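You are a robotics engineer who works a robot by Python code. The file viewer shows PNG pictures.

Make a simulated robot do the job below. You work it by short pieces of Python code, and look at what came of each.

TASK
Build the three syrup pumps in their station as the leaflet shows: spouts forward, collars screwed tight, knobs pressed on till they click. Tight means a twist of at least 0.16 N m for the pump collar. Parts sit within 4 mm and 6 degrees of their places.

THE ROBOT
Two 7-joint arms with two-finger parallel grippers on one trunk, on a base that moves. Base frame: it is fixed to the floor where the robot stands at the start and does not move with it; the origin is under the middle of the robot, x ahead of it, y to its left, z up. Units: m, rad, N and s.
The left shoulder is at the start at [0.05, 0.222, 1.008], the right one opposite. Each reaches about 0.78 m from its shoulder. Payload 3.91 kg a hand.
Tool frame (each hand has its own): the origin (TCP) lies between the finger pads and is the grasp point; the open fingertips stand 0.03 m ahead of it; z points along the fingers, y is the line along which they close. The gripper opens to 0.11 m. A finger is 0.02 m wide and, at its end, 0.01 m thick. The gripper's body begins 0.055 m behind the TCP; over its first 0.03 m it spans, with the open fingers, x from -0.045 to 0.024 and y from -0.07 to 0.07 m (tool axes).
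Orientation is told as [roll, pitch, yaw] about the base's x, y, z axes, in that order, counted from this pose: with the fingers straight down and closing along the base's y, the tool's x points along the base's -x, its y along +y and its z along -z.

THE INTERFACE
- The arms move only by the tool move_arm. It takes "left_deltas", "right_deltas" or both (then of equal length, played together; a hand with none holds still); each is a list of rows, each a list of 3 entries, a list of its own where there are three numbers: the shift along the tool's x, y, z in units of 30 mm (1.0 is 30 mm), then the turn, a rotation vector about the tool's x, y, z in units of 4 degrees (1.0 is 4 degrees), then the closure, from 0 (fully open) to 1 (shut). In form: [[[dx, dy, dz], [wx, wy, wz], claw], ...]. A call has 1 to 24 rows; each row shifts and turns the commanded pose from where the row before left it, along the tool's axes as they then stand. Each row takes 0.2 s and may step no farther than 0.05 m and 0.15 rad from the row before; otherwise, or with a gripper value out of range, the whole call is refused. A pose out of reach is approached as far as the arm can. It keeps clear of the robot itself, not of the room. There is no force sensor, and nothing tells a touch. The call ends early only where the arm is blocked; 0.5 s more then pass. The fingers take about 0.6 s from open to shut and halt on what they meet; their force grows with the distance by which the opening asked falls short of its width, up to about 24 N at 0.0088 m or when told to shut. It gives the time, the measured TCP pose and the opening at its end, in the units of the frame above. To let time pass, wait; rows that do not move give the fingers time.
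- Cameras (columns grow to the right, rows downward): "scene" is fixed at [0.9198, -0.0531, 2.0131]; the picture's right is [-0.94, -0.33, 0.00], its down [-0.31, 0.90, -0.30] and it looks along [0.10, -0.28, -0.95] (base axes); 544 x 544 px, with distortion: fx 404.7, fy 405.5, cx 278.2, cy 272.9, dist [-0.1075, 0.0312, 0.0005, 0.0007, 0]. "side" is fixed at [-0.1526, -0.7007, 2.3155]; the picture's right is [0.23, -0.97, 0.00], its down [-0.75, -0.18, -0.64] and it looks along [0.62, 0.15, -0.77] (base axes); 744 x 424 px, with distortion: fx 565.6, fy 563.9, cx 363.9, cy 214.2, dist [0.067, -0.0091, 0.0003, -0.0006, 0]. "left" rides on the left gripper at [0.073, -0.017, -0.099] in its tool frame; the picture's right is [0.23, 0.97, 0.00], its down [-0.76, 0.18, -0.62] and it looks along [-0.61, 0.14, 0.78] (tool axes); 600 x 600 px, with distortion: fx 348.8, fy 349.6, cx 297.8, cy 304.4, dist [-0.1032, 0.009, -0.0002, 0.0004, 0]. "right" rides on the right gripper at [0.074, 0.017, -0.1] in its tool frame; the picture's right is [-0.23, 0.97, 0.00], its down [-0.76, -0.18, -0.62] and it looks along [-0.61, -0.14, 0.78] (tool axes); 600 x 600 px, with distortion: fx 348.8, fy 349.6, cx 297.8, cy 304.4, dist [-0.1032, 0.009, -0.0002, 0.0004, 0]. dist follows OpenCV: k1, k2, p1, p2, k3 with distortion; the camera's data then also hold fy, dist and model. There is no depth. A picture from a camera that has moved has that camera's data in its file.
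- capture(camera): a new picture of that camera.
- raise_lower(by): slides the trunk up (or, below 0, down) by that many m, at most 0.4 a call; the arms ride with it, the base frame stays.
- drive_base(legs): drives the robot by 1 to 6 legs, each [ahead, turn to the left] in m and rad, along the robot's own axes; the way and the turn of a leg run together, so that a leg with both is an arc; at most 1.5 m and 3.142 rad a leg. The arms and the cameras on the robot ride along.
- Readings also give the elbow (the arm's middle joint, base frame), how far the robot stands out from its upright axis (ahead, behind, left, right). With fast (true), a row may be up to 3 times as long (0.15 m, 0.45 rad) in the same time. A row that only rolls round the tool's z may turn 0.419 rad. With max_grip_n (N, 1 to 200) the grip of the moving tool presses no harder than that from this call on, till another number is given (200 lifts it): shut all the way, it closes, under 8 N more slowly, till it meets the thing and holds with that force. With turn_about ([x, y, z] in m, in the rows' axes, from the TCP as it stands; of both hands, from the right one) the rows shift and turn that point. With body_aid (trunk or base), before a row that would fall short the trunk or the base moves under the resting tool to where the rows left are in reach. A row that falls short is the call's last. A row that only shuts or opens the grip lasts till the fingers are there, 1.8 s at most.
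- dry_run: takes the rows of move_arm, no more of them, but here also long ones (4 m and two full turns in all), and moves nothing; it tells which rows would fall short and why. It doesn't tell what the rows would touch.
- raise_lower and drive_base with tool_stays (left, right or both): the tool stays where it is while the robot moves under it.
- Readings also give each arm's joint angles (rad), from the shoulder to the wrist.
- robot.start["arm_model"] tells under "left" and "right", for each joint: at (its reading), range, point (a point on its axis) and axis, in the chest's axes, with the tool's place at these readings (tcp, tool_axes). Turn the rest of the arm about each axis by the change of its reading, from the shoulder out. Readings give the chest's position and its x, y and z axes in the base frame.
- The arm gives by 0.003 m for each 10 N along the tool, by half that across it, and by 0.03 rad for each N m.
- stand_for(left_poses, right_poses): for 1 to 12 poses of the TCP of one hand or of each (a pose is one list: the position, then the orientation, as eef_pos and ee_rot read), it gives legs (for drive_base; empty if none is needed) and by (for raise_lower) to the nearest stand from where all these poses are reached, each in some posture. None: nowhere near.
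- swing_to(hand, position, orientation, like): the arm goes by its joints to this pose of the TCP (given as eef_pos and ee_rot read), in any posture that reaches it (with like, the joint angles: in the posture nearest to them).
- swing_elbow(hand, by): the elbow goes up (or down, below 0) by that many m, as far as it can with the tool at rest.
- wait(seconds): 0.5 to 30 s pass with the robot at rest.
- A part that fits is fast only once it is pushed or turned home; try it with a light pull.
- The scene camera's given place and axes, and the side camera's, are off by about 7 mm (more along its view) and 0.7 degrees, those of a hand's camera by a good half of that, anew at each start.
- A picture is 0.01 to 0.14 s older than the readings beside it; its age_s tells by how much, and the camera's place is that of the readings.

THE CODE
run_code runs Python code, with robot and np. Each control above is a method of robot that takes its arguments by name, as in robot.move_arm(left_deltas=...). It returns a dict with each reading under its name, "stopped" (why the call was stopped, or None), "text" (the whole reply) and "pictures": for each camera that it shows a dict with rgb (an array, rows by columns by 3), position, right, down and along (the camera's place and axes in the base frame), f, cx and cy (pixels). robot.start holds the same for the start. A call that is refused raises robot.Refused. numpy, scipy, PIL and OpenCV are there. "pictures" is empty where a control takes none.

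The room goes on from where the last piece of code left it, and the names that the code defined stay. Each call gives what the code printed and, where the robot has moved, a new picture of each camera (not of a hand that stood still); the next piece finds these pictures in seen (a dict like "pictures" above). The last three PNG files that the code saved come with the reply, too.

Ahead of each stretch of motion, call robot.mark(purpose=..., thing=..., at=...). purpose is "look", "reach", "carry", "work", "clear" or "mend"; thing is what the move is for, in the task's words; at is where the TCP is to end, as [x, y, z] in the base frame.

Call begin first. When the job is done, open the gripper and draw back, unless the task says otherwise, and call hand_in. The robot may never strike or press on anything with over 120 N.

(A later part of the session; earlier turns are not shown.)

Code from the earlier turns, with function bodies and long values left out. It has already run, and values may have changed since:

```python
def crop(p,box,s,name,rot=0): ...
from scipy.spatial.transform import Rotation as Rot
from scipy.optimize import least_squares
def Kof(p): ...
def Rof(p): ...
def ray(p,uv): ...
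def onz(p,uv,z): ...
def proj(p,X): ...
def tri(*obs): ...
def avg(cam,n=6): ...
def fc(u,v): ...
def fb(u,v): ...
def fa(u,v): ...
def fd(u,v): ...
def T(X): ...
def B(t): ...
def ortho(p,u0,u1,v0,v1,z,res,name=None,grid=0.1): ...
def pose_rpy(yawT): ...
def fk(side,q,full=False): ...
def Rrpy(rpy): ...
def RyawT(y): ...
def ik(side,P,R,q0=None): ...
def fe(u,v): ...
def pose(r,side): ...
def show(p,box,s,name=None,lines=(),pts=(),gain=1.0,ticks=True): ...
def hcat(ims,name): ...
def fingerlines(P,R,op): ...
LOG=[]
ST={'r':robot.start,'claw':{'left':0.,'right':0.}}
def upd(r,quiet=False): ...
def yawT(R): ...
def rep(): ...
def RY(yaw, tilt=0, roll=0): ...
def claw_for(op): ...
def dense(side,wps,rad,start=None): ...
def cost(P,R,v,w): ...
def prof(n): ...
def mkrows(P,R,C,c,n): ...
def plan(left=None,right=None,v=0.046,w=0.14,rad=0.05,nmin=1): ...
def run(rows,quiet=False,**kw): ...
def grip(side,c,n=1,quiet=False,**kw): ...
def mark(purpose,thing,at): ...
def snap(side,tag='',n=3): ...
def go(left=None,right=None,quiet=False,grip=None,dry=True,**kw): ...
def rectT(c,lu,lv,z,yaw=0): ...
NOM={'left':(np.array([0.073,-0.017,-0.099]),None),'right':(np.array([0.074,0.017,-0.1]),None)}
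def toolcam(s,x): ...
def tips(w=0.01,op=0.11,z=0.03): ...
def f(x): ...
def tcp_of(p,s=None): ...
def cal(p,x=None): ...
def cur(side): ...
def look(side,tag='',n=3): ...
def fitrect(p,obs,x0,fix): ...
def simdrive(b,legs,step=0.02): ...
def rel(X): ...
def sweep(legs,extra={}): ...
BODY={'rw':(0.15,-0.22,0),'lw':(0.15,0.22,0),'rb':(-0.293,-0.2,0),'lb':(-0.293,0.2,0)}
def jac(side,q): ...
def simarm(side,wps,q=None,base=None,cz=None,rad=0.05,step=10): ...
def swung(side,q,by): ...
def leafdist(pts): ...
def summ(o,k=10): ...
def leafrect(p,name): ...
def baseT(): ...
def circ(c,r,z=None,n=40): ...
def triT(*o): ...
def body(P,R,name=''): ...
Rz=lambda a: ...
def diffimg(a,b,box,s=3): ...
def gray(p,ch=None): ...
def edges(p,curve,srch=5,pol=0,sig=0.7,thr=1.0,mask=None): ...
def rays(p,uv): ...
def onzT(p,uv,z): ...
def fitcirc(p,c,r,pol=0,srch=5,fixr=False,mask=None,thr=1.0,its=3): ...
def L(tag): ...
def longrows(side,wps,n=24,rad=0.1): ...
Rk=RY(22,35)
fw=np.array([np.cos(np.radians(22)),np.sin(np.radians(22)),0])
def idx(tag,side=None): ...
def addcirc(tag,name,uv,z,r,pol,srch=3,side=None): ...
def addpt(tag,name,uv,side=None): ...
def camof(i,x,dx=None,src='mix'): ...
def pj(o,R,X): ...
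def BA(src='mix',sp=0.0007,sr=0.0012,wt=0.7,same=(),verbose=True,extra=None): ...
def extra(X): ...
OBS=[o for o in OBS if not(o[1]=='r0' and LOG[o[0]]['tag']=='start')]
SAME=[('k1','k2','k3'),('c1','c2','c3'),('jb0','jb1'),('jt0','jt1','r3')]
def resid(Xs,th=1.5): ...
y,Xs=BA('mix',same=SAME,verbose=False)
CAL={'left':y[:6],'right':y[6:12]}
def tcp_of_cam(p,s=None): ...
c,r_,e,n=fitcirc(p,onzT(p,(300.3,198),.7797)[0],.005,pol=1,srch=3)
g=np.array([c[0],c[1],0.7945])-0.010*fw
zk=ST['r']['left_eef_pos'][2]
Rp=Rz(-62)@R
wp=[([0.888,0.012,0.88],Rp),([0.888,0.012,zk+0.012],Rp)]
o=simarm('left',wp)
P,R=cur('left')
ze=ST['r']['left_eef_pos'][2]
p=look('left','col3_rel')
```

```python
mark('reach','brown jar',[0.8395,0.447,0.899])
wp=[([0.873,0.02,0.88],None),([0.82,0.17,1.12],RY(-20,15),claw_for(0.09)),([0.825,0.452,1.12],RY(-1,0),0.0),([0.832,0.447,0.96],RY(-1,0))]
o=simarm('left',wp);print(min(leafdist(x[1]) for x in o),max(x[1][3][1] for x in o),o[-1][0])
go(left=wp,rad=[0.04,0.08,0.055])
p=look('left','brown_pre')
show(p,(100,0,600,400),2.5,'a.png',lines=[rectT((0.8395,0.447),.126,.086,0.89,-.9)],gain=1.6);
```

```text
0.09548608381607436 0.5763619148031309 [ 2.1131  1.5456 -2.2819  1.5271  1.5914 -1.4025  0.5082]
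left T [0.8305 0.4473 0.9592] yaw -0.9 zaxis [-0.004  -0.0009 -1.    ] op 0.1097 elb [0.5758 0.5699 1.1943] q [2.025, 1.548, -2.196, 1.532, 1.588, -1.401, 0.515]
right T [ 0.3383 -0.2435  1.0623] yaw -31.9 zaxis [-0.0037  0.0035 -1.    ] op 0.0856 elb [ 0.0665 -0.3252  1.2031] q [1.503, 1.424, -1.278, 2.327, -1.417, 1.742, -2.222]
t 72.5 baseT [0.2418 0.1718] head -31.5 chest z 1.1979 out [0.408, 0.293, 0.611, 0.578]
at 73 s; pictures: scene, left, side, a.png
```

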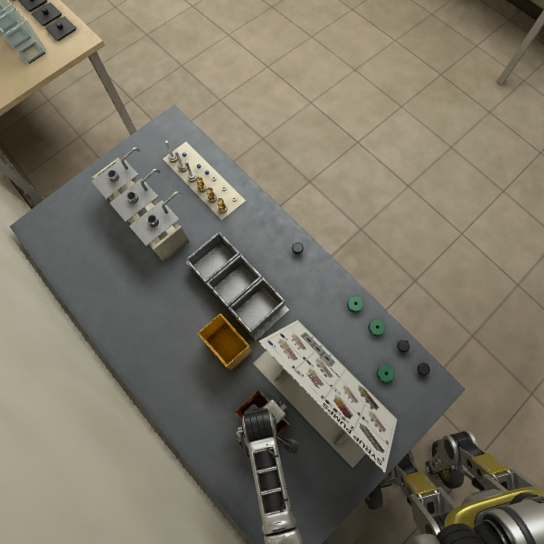

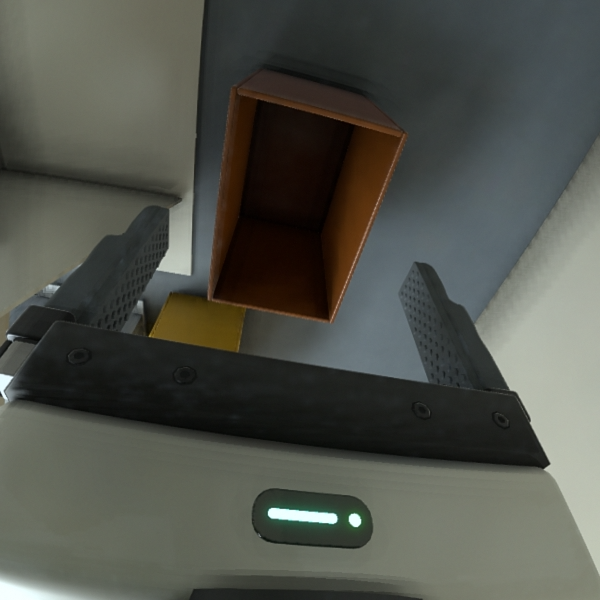

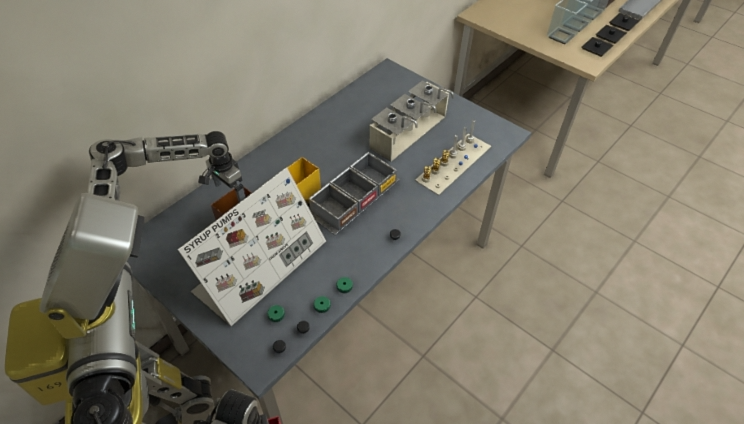

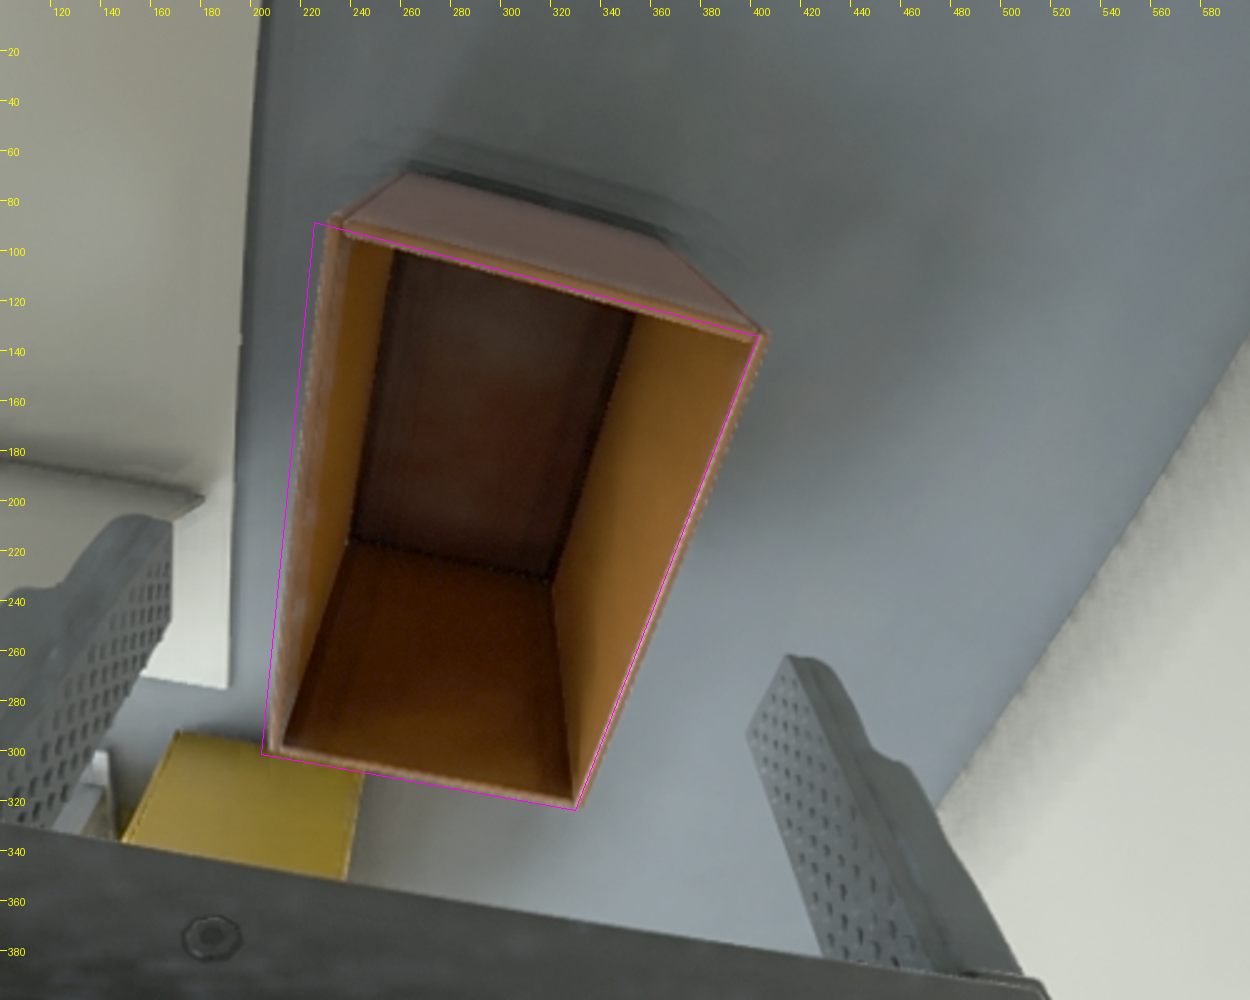

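```python
ob=[(231,85.5),(207,301),(332,323.5),(407.5,131.5)]
x,e=fitrect(p,ob,[.84,.447,.89,.126,.086,-1],['z']);print(x,e)
addpt('brown_pre','jt0',ob[3]);addpt('brown_pre','jt1',ob[2]);addpt('brown_pre','jb0',(365,94))
go(left=[([x[0],x[1],0.93],RY(x[5])),([x[0],x[1],0.899],RY(x[5]))],v=0.03,rad=0.02,quiet=True)
grip('left',1.0)
p=look('left','brown_grip');P,R=cur('left');print(P)
def fromrobot(X):
    u,v,h=baseT();return Rot.from_euler('z',h).apply(X)+[u,v,0]
cp=fromrobot([0.37,0.16,1.065]);print(cp)
wp=[(P+[0,0.003,0.31],RY(-5)),([0.72,0.17,1.21],RY(-25)),(cp,RY(-31.5))]
summ(simarm('left',wp,rad=0.04))
print(robot.dry_run(**plan(left=wp,rad=[0.04,0.06]))['text'])
```

```text
[ 0.8382  0.4488  0.89    0.1271  0.0853 -1.0467] [-0.1079 -0.2155  0.2388 -0.0657  0.0138  0.1023 -0.0823  0.1975]
left T [0.8396 0.446  0.9001] yaw -0.7 zaxis [ 0.0019 -0.006  -1.    ] op 0.0857 elb [0.5947 0.5572 1.2013] q [1.855, 1.459, -2.26, 1.438, 1.665, -1.169, 0.483]
right T [ 0.3383 -0.2435  1.0622] yaw -31.9 zaxis [-0.0037  0.0035 -1.    ] op 0.0856 elb [ 0.068  -0.3277  1.1993] q [1.503, 1.424, -1.278, 2.325, -1.417, 1.742, -2.222]
t 74.7 baseT [0.2418 0.1718] head -31.5 chest z 1.1979 out [0.415, 0.293, 0.61, 0.578]
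[0.839  0.4483 0.9004]
[0.6388 0.1122 1.065 ]
[0.8385 0.4459 0.8992] elb [0.5952 0.5571 1.1992] leaf 0.135 q [ 1.86  1.46 -2.26  1.44  1.66 -1.17  0.48]  
[0.8388 0.4486 1.0548] elb [0.5792 0.5699 1.207 ] leaf 0.214 q [ 2.16  1.53 -2.03  1.49  1.58 -1.7   0.45]  
[0.8352 0.4421 1.2002] elb [0.6024 0.5435 1.2529] leaf 0.218 q [ 2.36  1.35 -1.87  1.31  1.61 -2.07  0.4 ] LIM 
[0.7795 0.3106 1.2102] elb [0.6199 0.5168 1.2762] leaf 0.219 q [ 2.32  1.22 -1.83  1.62  1.86 -2.    0.72] LIM 
[0.7238 0.1831 1.2056] elb [0.6477 0.4492 1.3134] leaf 0.220 q [ 2.25  0.94 -1.79  1.74  2.01 -1.83  0.92]  
[0.6794 0.1411 1.1375] elb [0.6608 0.4282 1.3032] leaf 0.216 q [ 2.14  0.89 -1.82  1.94  1.97 -1.63  1.08]  
[0.6388 0.1122 1.065 ] elb [0.6758 0.3967 1.2877] leaf 0.209 q [ 2.02  0.8  -1.88  2.08  1.85 -1.44  1.22]  
every row is in reach
at 75 s; pictures: scene, left, side
```

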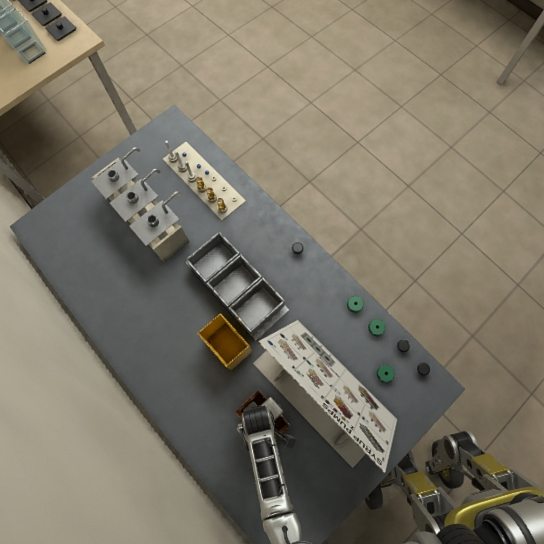

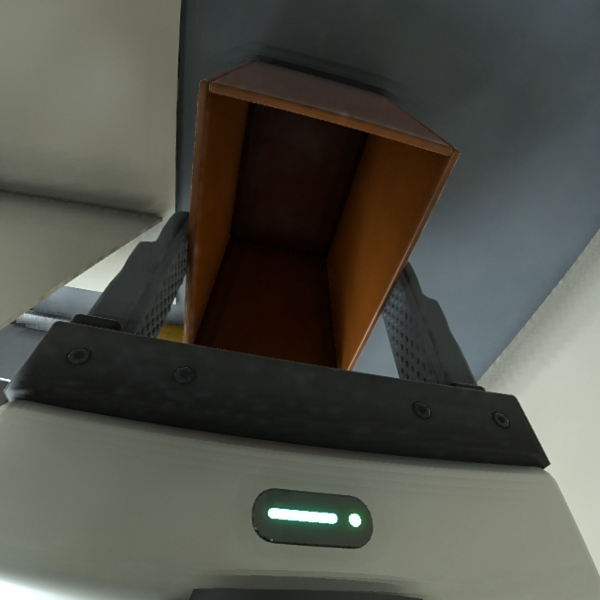

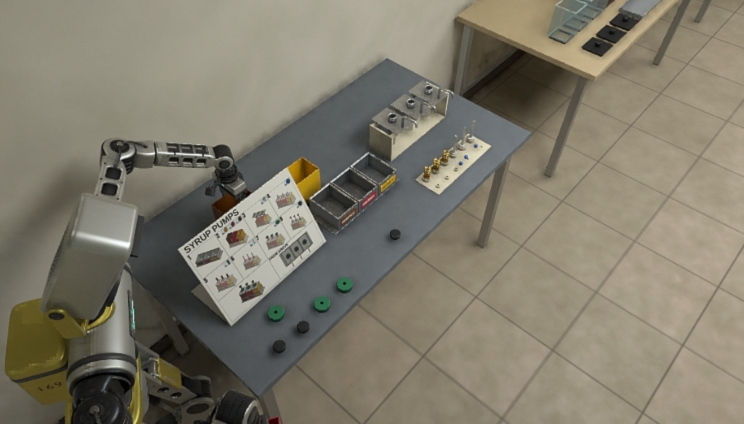

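```python
mark('carry','brown jar',cp)
go(left=wp,rad=[0.04,0.06],v=0.042)
p=look('left','brown_carry')
d=np.radians
legs=[[-0.16,d(-20)],[0.06,d(-38.5)],[0.34,0],[0.38*d(90),d(90)],[0.39,0]]
o=sweep(legs,BODY)
tr=simdrive(baseT(),legs);print(tr[::6].round(2))
```

```text
left T [0.6371 0.1094 1.0624] yaw -31.3 zaxis [ 0.0007 -0.0027 -1.    ] op 0.0857 elb [0.6632 0.3884 1.3282] q [2.197, 0.721, -2.11, 2.08, 1.934, -1.278, 1.183]
right T [ 0.3383 -0.2436  1.0621] yaw -31.9 zaxis [-0.0037  0.0035 -1.    ] op 0.0856 elb [ 0.0686 -0.3281  1.2016] q [1.499, 1.424, -1.279, 2.327, -1.421, 1.738, -2.222]
t 79.3 baseT [0.2418 0.1718] head -31.5 chest z 1.1995 out [0.415, 0.293, 0.475, 0.578]
end [ 0.9092 -0.5003] -0.05035948553874643
left_eef_pos [0.3707 0.156  1.0624] max v 0.103 min dist to front-left leg 0.055 end [ 1.2801 -0.3447]
right_eef_pos [ 0.3008 -0.3011  1.0621] max v -0.080 min dist to front-left leg 0.312 end [ 1.2097 -0.8017]
left_elbow [0.247  0.4074 1.3282] max v 0.381 min dist to front-left leg 0.057 end [ 1.1566 -0.0931]
right_elbow [ 0.1151 -0.5143  1.2016] max v 0.106 min dist to front-left leg 0.565 end [ 1.0239 -1.0147]
rw [ 0.15 -0.22  0.  ] max v 0.071 min dist to front-left leg 0.290 end [ 1.059  -0.7205]
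lw [0.15 0.22 0.  ] max v 0.295 min dist to front-left leg 0.140 end [ 1.0594 -0.2805]
rb [-0.293 -0.2    0.   ] max v 0.514 min dist to front-left leg 0.585 end [ 0.616  -0.7001]
lb [-0.293  0.2    0.   ] max v 0.630 min dist to front-left leg 0.232 end [ 0.6164 -0.3001]
[[ 0.22  0.18 -0.59]
 [ 0.13  0.26 -0.86]
 [ 0.14  0.23 -1.46]
 [ 0.14  0.12 -1.57]
 [ 0.14  0.   -1.57]
 [ 0.14 -0.12 -1.57]
 [ 0.16 -0.24 -1.25]
 [ 0.22 -0.35 -0.92]
 [ 0.31 -0.43 -0.6 ]
 [ 0.42 -0.49 -0.27]
 [ 0.54 -0.5  -0.  ]
 [ 0.66 -0.5  -0.  ]
 [ 0.79 -0.5  -0.  ]
 [ 0.91 -0.5  -0.  ]]
at 79 s; pictures: scene, left, side
```

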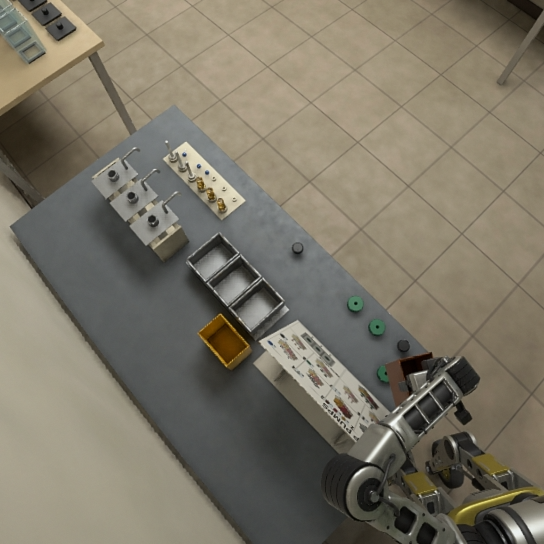

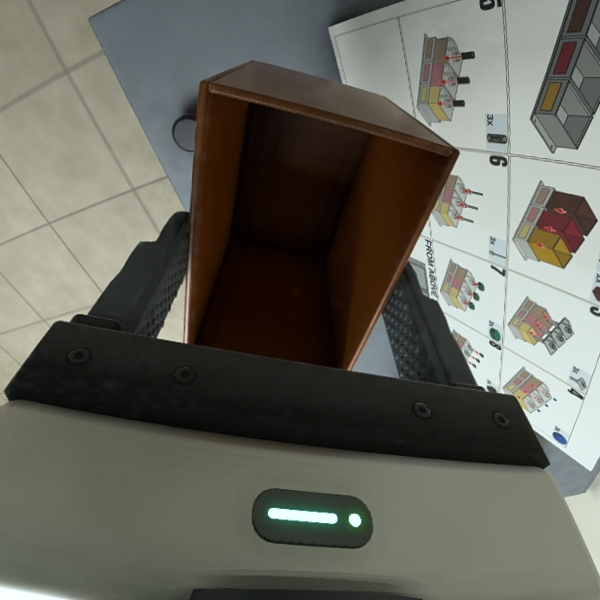

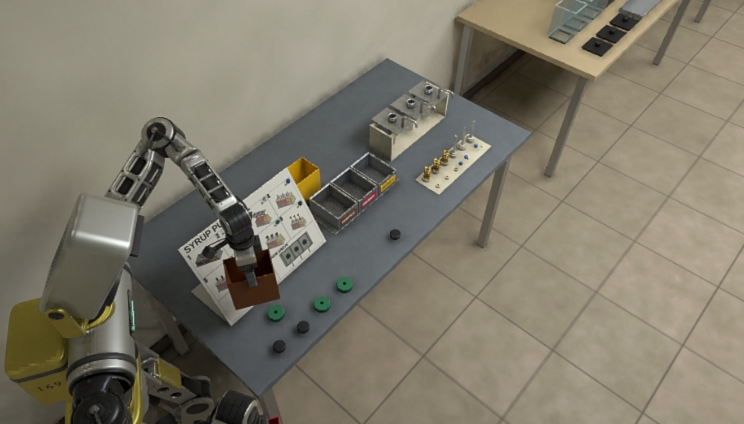

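```python
mark('carry','brown and red jars',[1.03,0.14,1.06])
r=upd(robot.drive_base(legs=[[float(a),float(b)] for a,b in legs]))
crop(avg('side',3),(300,120,744,424),3,'a.png')
```

```text
left T [ 1.297  -0.3017  1.0632] yaw 1.2 zaxis [ 0.0039  0.0031 -1.    ] op 0.0857 elb [ 1.1699 -0.0561  1.3299] q [2.194, 0.721, -2.108, 2.08, 1.932, -1.279, 1.185]
right T [ 1.2363 -0.7604  1.0621] yaw 0.6 zaxis [-0.002  0.001 -1.   ] op 0.0856 elb [ 1.0492 -0.977   1.1998] q [1.497, 1.424, -1.276, 2.327, -1.421, 1.74, -2.222]
t 90.3 baseT [ 0.9319 -0.4626] head 1.1 chest z 1.1992 out [0.415, 0.293, 0.476, 0.578]
at 90 s; pictures: scene, right, left, side, a.png
```

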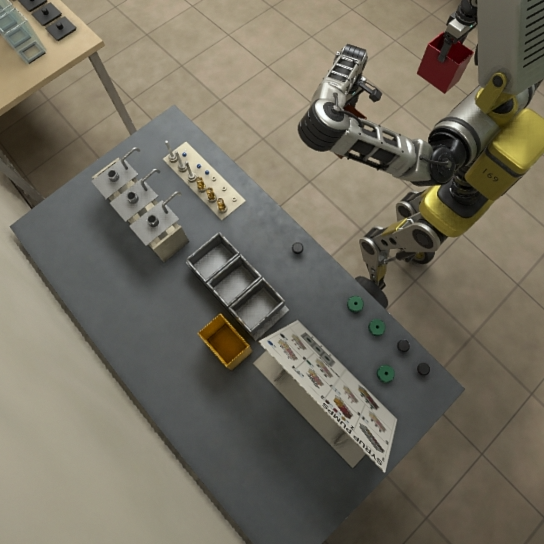

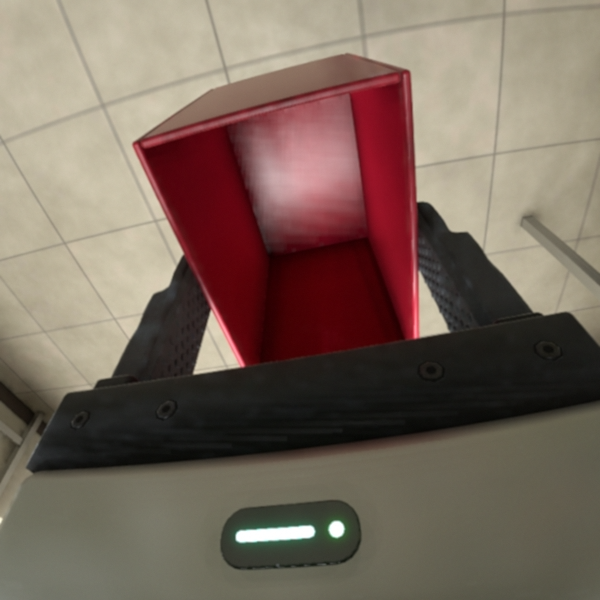

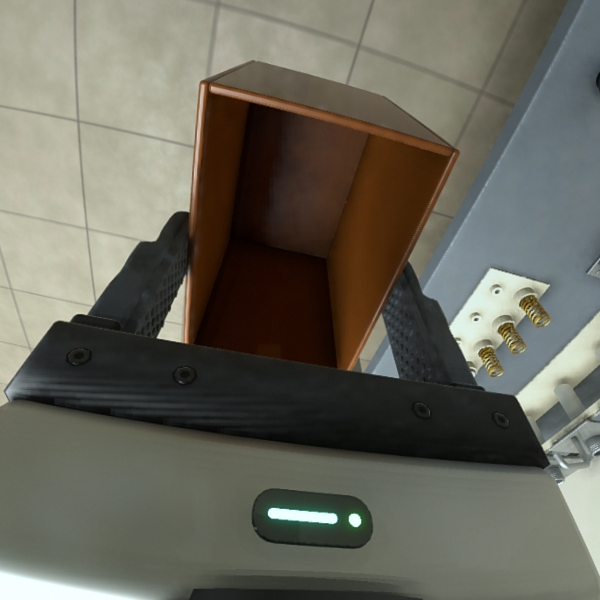

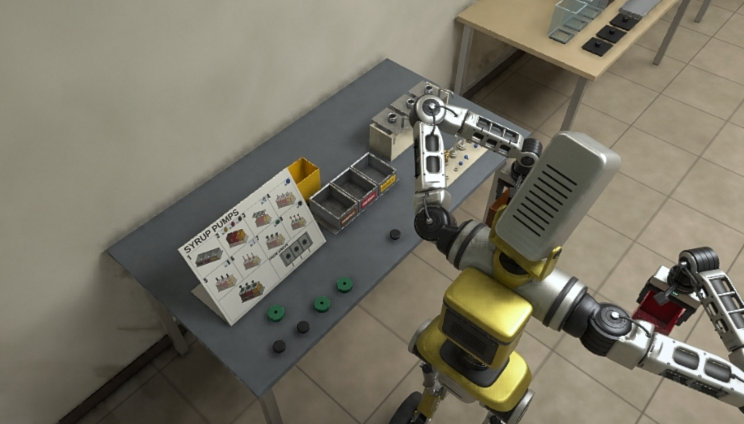

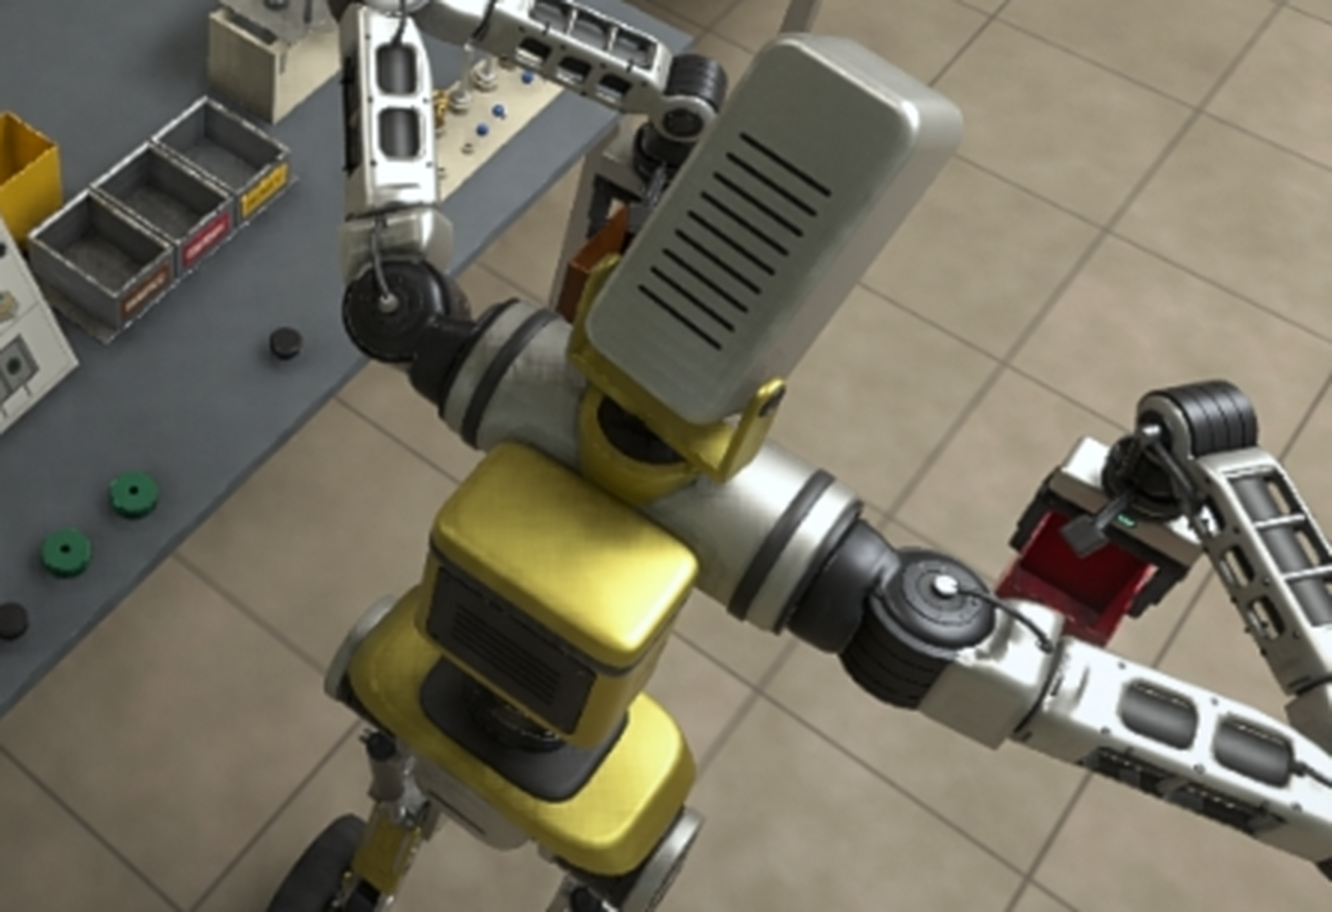

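```python
sc=avg('scene',3);show(sc,(340,150,500,320),6,'a.png',gain=1.3)
u0,v0,h0=baseT();print(u0,v0,np.degrees(h0))
def ony(p,uv,y):
    o,dd=ray(p,uv);o=rel(T(o));dd=Rot.from_euler('z',-h0).apply(T(dd));return o+dd*(y-o[1])/dd[1]
for uv in[(360,243),(366,237),(385,232),(403,222),(410,232),(419,205),(430,186),(357,283),(386,303)]: print(uv,ony(sc,uv,0.16),ony(sc,uv,0.2))
look('left','pass')
```

```text
0.9300105791650298 -0.46280640946417967 0.9584230939150454
(360, 243) [0.1407 0.16   0.4192] [0.128  0.2    0.5115]
(366, 237) [0.1298 0.16   0.5045] [0.1176 0.2    0.5919]
(385, 232) [0.0746 0.16   0.6489] [0.0657 0.2    0.728 ]
(403, 222) [0.0408 0.16   0.7905] [0.0338 0.2    0.8613]
(410, 232) [0.0021 0.16   0.7719] [-0.0026  0.2     0.8437]
(419, 205) [0.03 0.16 0.93] [0.0236 0.2    0.9928]
(430, 186) [0.0354 0.16   1.0374] [0.0288 0.2    1.0939]
(357, 283) [0.0566 0.16   0.0184] [0.0487 0.2    0.1339]
(386, 303) [-0.117  0.16   0.102] [-0.1148  0.2     0.2127]
at 90 s; pictures: a.png
```

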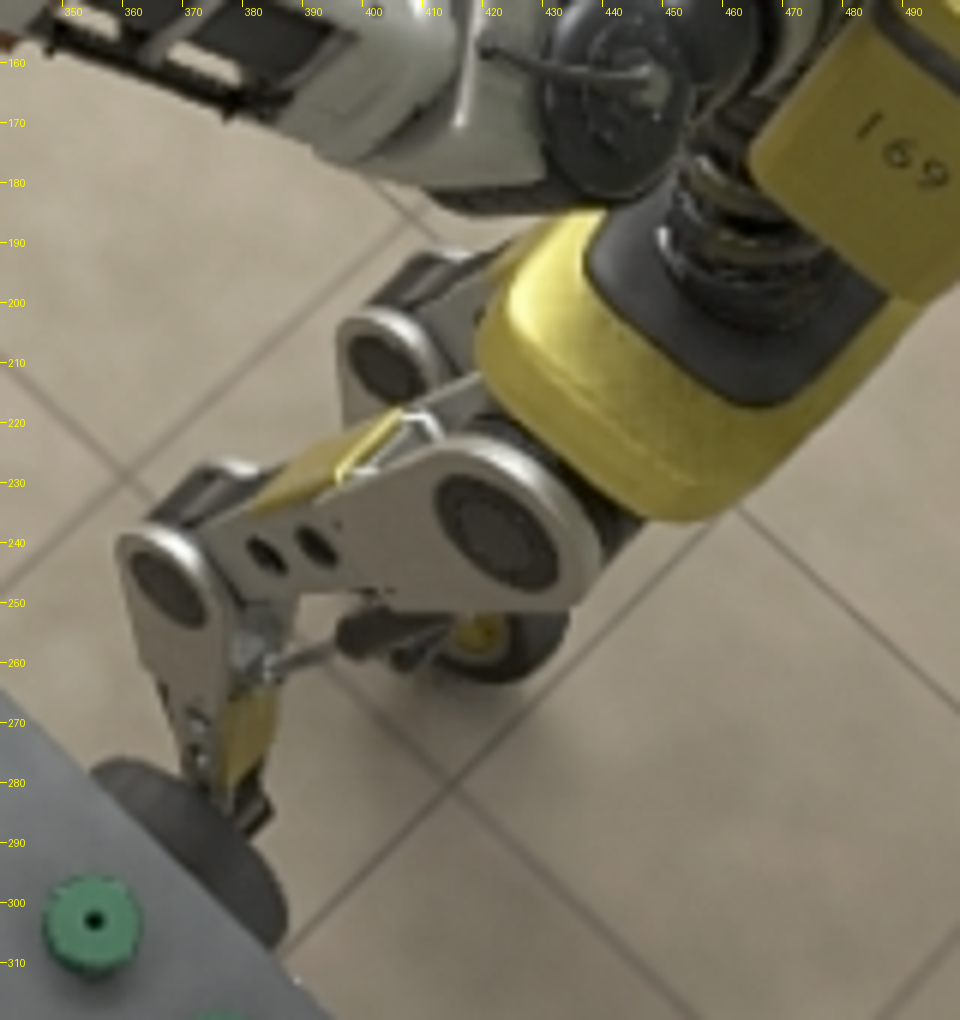

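```python
legs=[[0.02,0],[0.25*d(89),d(89)]]
o=sweep(legs,BODY)
r=upd(robot.drive_base(legs=[[float(a),float(b)] for a,b in legs]));print(baseT())
pl=look('left','F0');pr=look('right','F0')
```

```text
end [ 1.1959 -0.2126] 89.95842309391506
left_eef_pos [0.3696 0.155  1.0632] max v 0.157 min dist to front-left leg 0.562 end [1.0412 0.1571]
right_eef_pos [ 0.3013 -0.3027  1.0621] max v 0.088 min dist to front-left leg 1.002 end [1.4988 0.0884]
left_elbow [0.2467 0.4027 1.3299] max v 0.078 min dist to front-left leg 0.295 end [0.7934 0.0343]
right_elbow [ 0.1106 -0.5161  1.1998] max v -0.102 min dist to front-left leg 1.135 end [ 1.712  -0.1024]
rw [ 0.15 -0.22  0.  ] max v -0.063 min dist to front-left leg 0.913 end [ 1.416  -0.0628]
lw [0.15 0.22 0.  ] max v -0.062 min dist to front-left leg 0.481 end [ 0.976  -0.0625]
rb [-0.293 -0.2    0.   ] max v -0.506 min dist to front-left leg 0.691 end [ 1.3957 -0.5058]
lb [-0.293  0.2    0.   ] max v -0.267 min dist to front-left leg 0.313 end [ 0.9957 -0.5055]
left T [1.0452 0.1521 1.0619] yaw 89.0 zaxis [-0.002  0.002 -1.   ] op 0.0857 elb [0.7915 0.0357 1.3251] q [2.194, 0.721, -2.107, 2.08, 1.932, -1.279, 1.185]
right T [1.5016 0.0734 1.062 ] yaw 88.4 zaxis [-0.0021 -0.0029 -1.    ] op 0.0856 elb [ 1.709  -0.1191  1.2037] q [1.497, 1.424, -1.276, 2.327, -1.421, 1.74, -2.222]
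t 99.0 baseT [ 1.1954 -0.2175] head 88.7 chest z 1.1997 out [0.415, 0.293, 0.476, 0.578]
STOPPED stopped in leg 2: the robot was blocked (the scanner: something stands in the base's way); the commanded pose is now the measured one
t: 99.0
left_eef_pos: [0.9936, -0.3581, 1.0619]
left_ee_rot: [0.002, -0.002, 1.063]
left_opening: 0.0857
left_joint angles: [2.194, 0.721, -2.107, 2.08, 1.932, -1.279, 1.185]
left_elbow: [0.715, -0.3413, 1.3251]
right_eef_pos: [1.3592, -0.6425, 1.062]
right_ee_rot: [0.002, 0.003, 1.052]
right_opening: 0.0856
right_joint angles: [1.497, 1.424, -1.276, 2.327, -1.421, 1.74, -2.222]
right_elbow: [1.4515, -0.91, 1.2037]
trunk travel left (down, up): [-0.442, 0.041]
robot x, y, heading: [0.952, -0.7549, 1.058]
stands out: [0.415, 0.293, 0.476, 0.578]
chest position: [0.9491, -0.7588, 1.1997]
chest axes: [[0.4893, 0.8721, -0.0002], [-0.8721, 0.4893, 0.0], [0.0001, 0.0002, 1.0]]
stopped in leg 2: the robot was blocked (the scanner: something stands in the base's way); the commanded pose is now the measured one
(np.float64(1.194630424006657), np.float64(-0.22232048946886426), np.float64(1.5499393181182832))
at 99 s; pictures: scene, right, left, side
```

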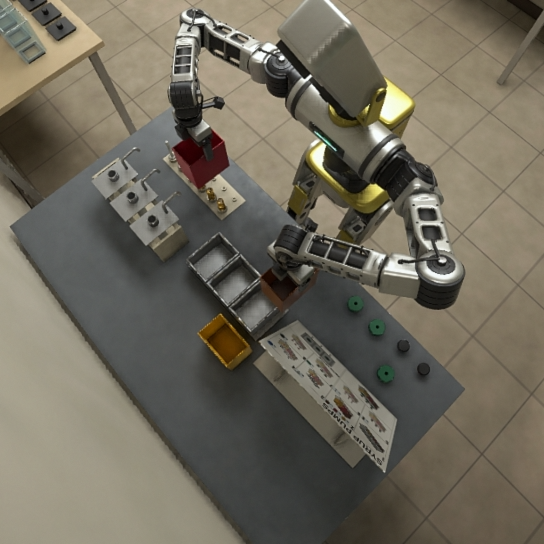

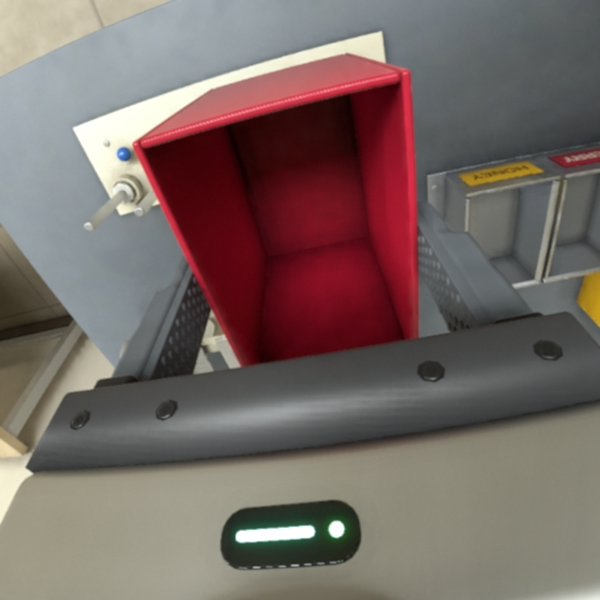

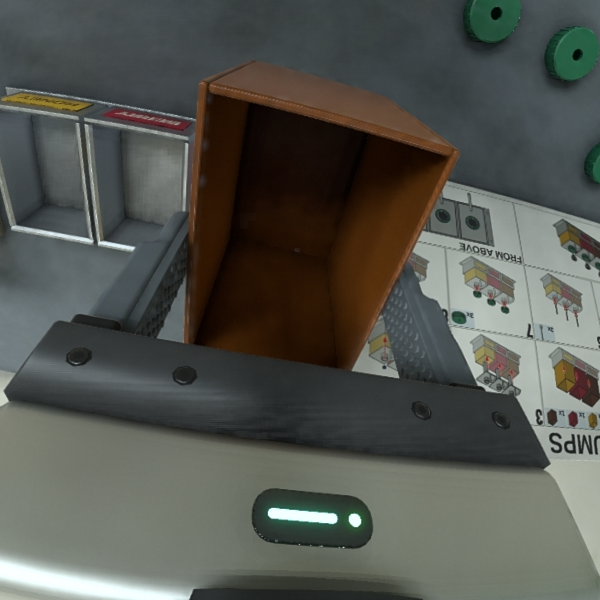

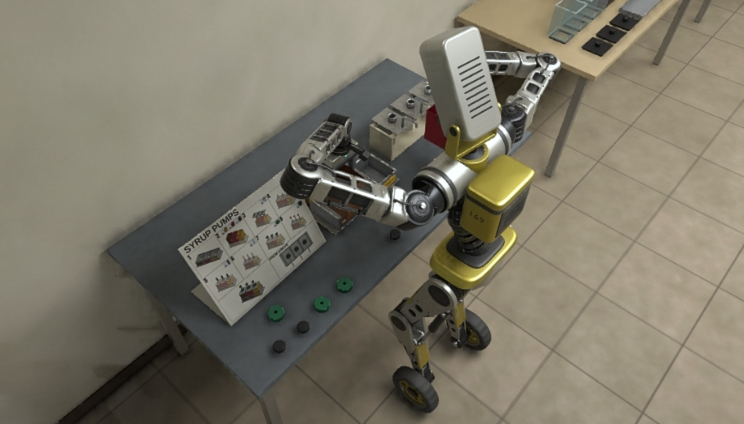

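```python
show(pl,(0,70,210,280),6,'a.png',gain=1.2);show(pr,(415,130,600,315),6,'b.png',gain=1.0);show(L('col3_carry'),(490,70,600,310),5,'c.png',gain=1.2);
```

```text
at 99 s; pictures: a.png, b.png, c.png
```

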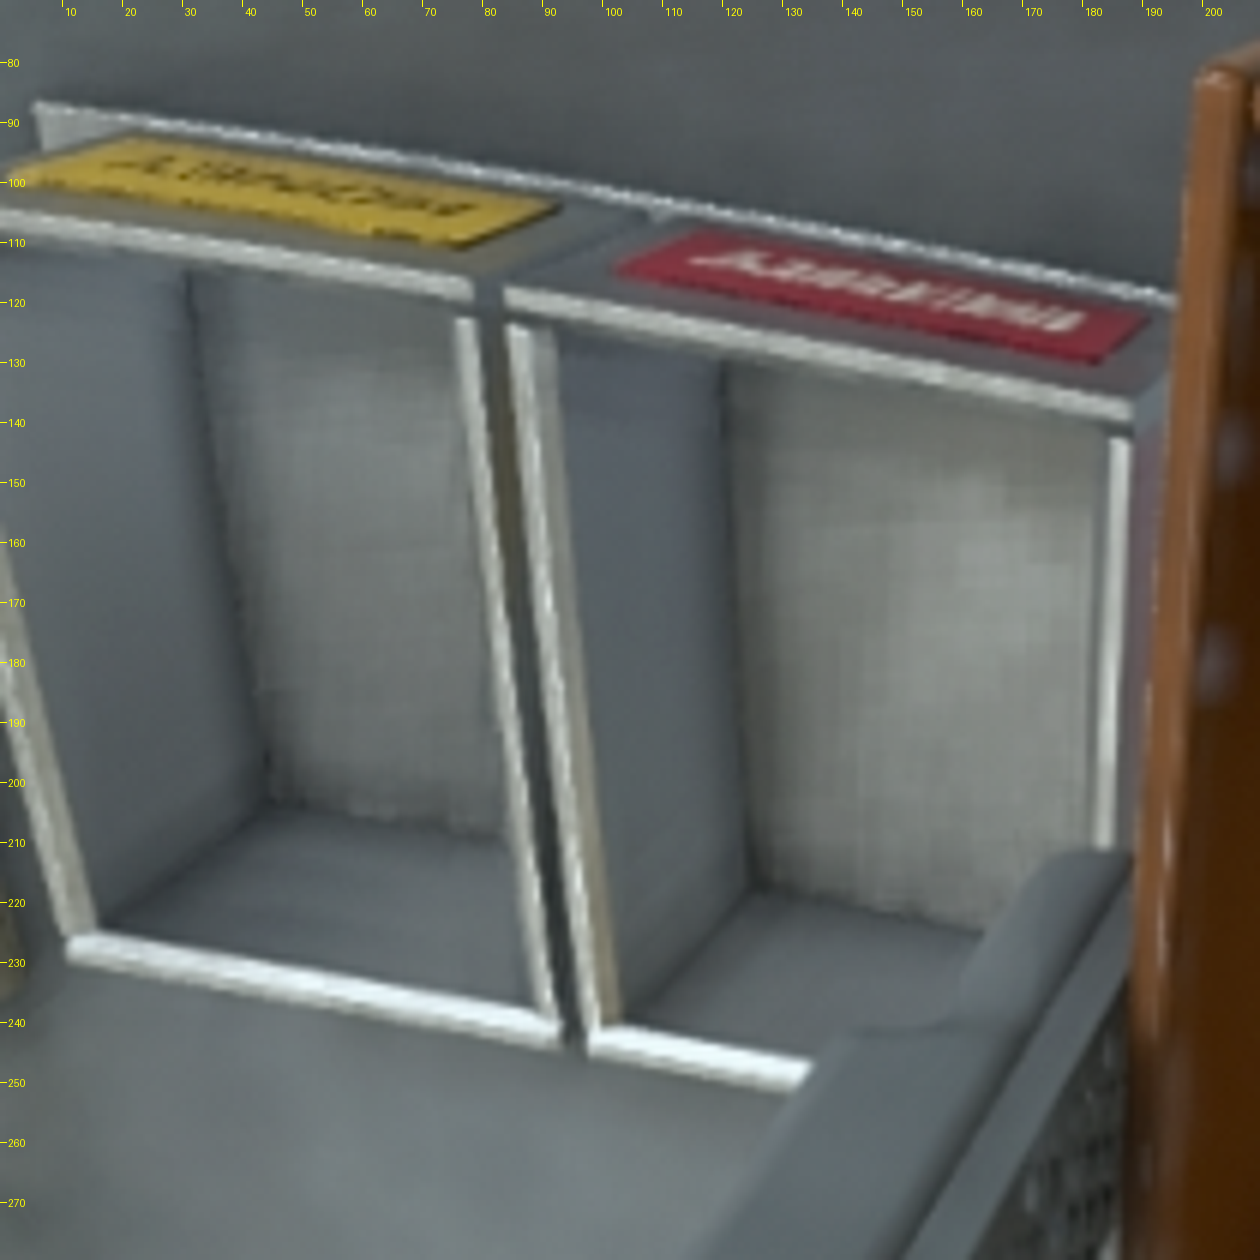

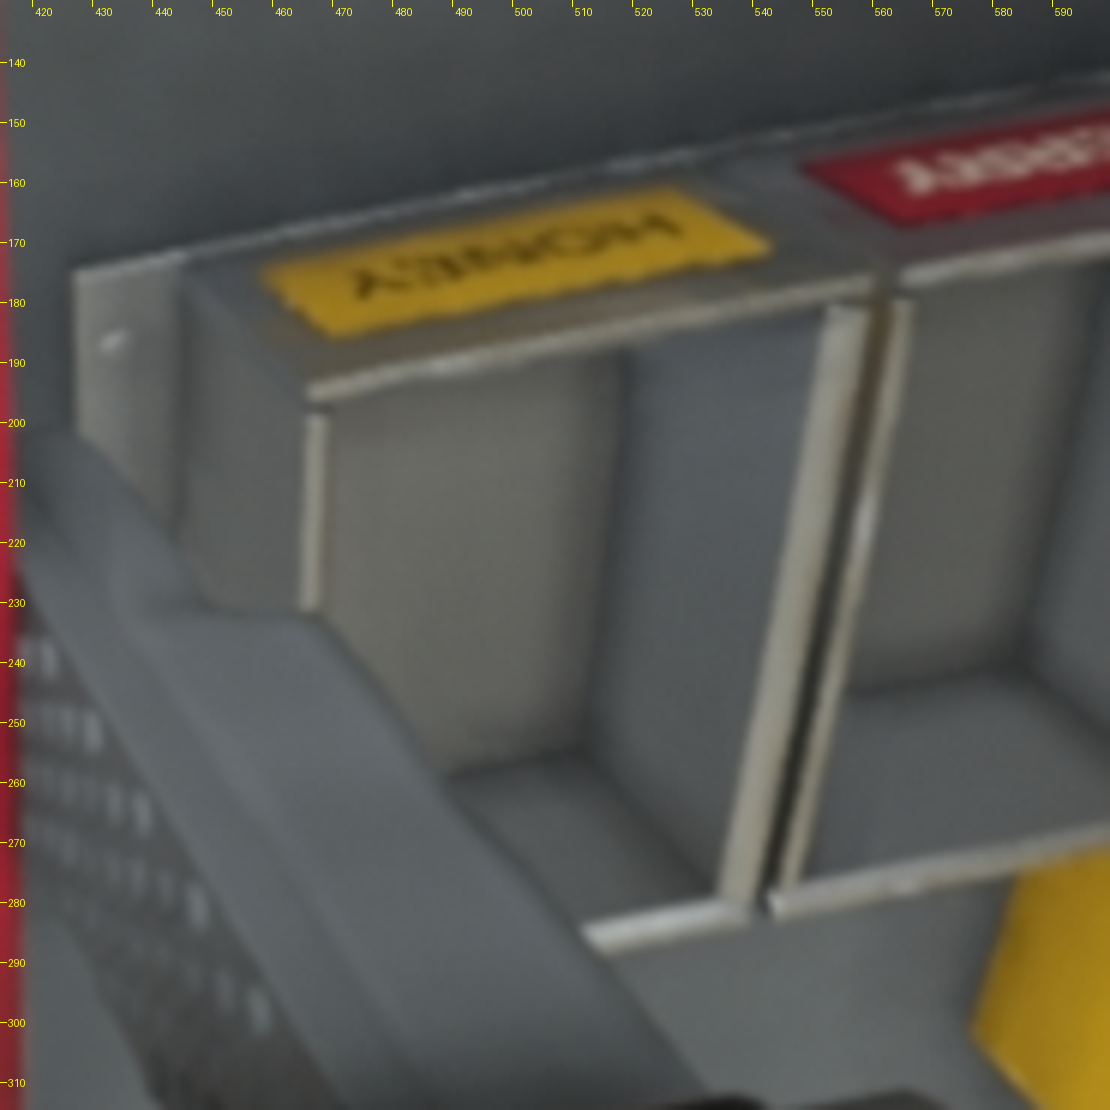

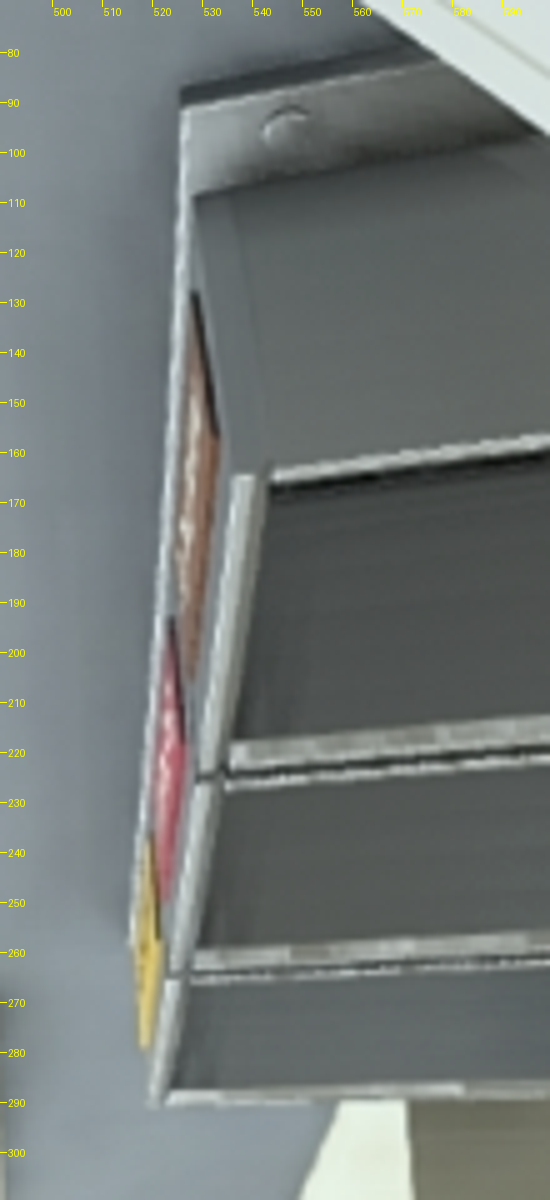

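```python
for n,uv in dict(yFL=(78.7,116),yBL=(93.3,244.7),stBR=(10.5,230),rFR=(83.5,117),rFL=(188.5,136.3),rBR=(97.5,245.5),plFR=(5,86.5)).items(): addpt('F0',n,uv,'left')
for n,uv in dict(yFR=(465.5,193.7),yFL=(560,175.3),yBL=(540,283),rFR=(564.5,175),rBR=(542.5,282.7),plFR=(427,174.8)).items(): addpt('F0',n,uv,'right')
for n,uv in dict(bFL=(536,164.5),rFL=(528.8,226),rFR=(523.5,263.7),yFL=(523,265.5),yFR=(519,291),plFR=(515.5,258.5)).items(): addpt('col3_carry',n,uv)
addpt('L1','bFL',(456.3,258))
addcirc('F0','c2',(577,55),.7797,.0053,1,side='left');addcirc('col3_rel','c2',(75,64),.7797,.0053,1,6)
SAME=[('k1','k2','k3'),('c1','c2','c3'),('jb0','jb1'),('jt0','jt1','r3'),('yFL','yBL','stBR','rFR','rFL','rBR','yFR','bFL')]
y,Xs=BA('mix',same=SAME);CAL={'left':y[:6],'right':y[6:12]};resid(Xs)
```

```text
mix cost 35.3 L [ 0.0073  0.0013 -0.01   -0.0072 -0.0023 -0.0042] R [ 0.0005 -0.0039 -0.0051 -0.0072  0.0089  0.0016] tip [0.0097 0.0022 0.0287] px rms 0.2548077018821161
sd [0.0005 0.0003 0.001  0.0012 0.0012 0.001  0.0005 0.0005 0.0012 0.0023 0.0023 0.0019 0.0001 0.0005 0.0014]
{'start': 0.6, 'red_pre': 0.4, 'ready': 0.5, 'red_grip': 0.6, 'L0': 0.1, 'L1': 0.5, 'knob2_pre': 0.3, 'knob2_at': 0.6, 'knob2_carry': 0.3, 'knob3_pre': 1.0, 'knob3_rel': 0.7, 'col3_pre': 0.5, 'col3_carry': 0.9, 'col3_rel': 0.5, 'brown_pre': 1.3, 'F0': 0.3}
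bFL [1.0394 0.1695 0.8313]; c1 [0.6753 0.0935 0.7802]; c2 [0.7908 0.0093 0.7803]; c3 [0.956  0.6436 0.7803]; jb0 [0.7763 0.4907 0.7613]; jb1 [0.9019 0.489  0.7614]; jt0 [0.7763 0.4911 0.891 ]; jt1 [0.9021 0.4888 0.8909]; k1 [1.1471 0.0079 0.7871]; k2 [0.7806 0.5447 0.7872]; k3 [0.8483 0.5542 0.787 ]; lfBL [0.5589 0.1665 0.7669]; lfBR [0.982  0.1732 0.7643]; lfX [0.8688 0.262  0.9246]; lfball [0.9571 0.3014 0.9929]; lfknob [0.959  0.2584 0.9159]; plFR [1.3694 0.1645 0.7663]; r3 [0.4892 0.0604 0.8909]; rBR [1.2461 0.3074 0.8312]; rFL [1.1446 0.1685 0.8312]; rFR [1.2446 0.1678 0.8312]; stBR [1.3513 0.3057 0.8313]; yBL [1.2503 0.3068 0.8314]; yFL [1.2494 0.1675 0.8312]; yFR [1.3496 0.1664 0.8312];   res left knob3_pre k3 [-1.4 -0.8]
  res left knob2_at k2 [-0.7 -1.7]
  res left knob3_rel c1 [0.  1.8]
  res left knob3_pre jb0 [-1.9 -1. ]
  res left brown_pre jt0 [-1.9  2. ]
  res left brown_pre jb0 [-0.9  2.2]
  res left col3_carry bFL [-1.3 -0.8]
  res left col3_carry rFL [-1.5 -0.4]
  res left col3_carry yFL [-1.2 -0.9]
  res left col3_carry plFR [-1.5 -0.4]
  res left col3_rel c2 [1.9 1.7]
at 99 s; pictures: none, as the robot has not moved
```

```python
SY=-0.55;WELL={'b':np.array([1.0903,0.2391]),'r':np.array([1.1953,0.2380]),'y':np.array([1.3002,0.2367])}
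def jar_in_tool(p,px):
    # px: near rim corners (-y,+y) and near bottom corners (-y,+y)
    s=p['side'];o=NOM[s][0]+CAL[s][:3];R=NOM[s][1]@Rot.from_rotvec(CAL[s][3:]).as_matrix()
    M=np.array([[.063,-.043,0],[.063,.043,0],[.063,-.043,.13],[.063,.043,.13]])
    f=lambda x:np.r_[(pj(o,R,Rot.from_rotvec(x[3:]).apply(M)+x[:3])-px).ravel(),x[1]/.0007,x[3]/.004,x[5]/.006]
    x=least_squares(f,[0,0,.01,0,0,0]);return x.x,x.fun[:8]
hcat([show(pl,(185,45,275,100),5,gain=1.8),show(pl,(370,80,470,170),5,gain=1.8),],'a.png');hcat([show(pr,(120,70,230,160),5,gain=1.3),show(pr,(330,40,425,100),5,gain=1.3)],'b.png')
print(jar_in_tool(pl,[(199,79.5),(460,151.5),(253,60.5),(385.5,96)]))
print(jar_in_tool(pr,[(132,142.5),(410.5,69),(211,89),(348,53)]))
mark('carry','brown jar',[*WELL['b'],0.905])
go(left=[([1.085,0.232,1.03],RY(90+SY)),([*WELL['b']+[0,0.001],0.985],RY(90+SY))],v=0.035,rad=0.03)
p=look('left','brown_over')
show(p,(0,0,600,400),2,'c.png',lines=[rectT(WELL[k],.1005,.1395,.8313,SY) for k in WELL],gain=1.5);
```

```text
(array([ 0.0004, -0.    ,  0.0097, -0.0059, -0.0029,  0.0034]), array([ 0.5142,  0.6241,  0.446 , -0.4923, -1.258 , -0.7149, -0.4956,  0.3954]))
(array([-0.0024,  0.0004,  0.0083,  0.0039,  0.0017, -0.0006]), array([-0.3036, -0.2103, -0.5304,  0.3225,  0.0876,  0.1964,  1.0875, -0.362 ]))
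left T [1.0902 0.2409 0.9838] yaw 89.5 zaxis [-0.003  0.    -1.   ] op 0.0857 elb [0.8632 0.1003 1.2829] q [1.908, 0.456, -2.117, 1.662, 1.857, -1.171, 1.077]
right T [1.5015 0.0735 1.062 ] yaw 88.4 zaxis [-0.0021 -0.0029 -1.    ] op 0.0856 elb [ 1.7083 -0.1183  1.2006] q [1.496, 1.424, -1.276, 2.327, -1.422, 1.738, -2.222]
t 100.6 baseT [ 1.1954 -0.2175] head 88.7 chest z 1.2002 out [0.506, 0.293, 0.409, 0.578]
at 101 s; pictures: scene, left, side, a.png, b.png, c.png
```

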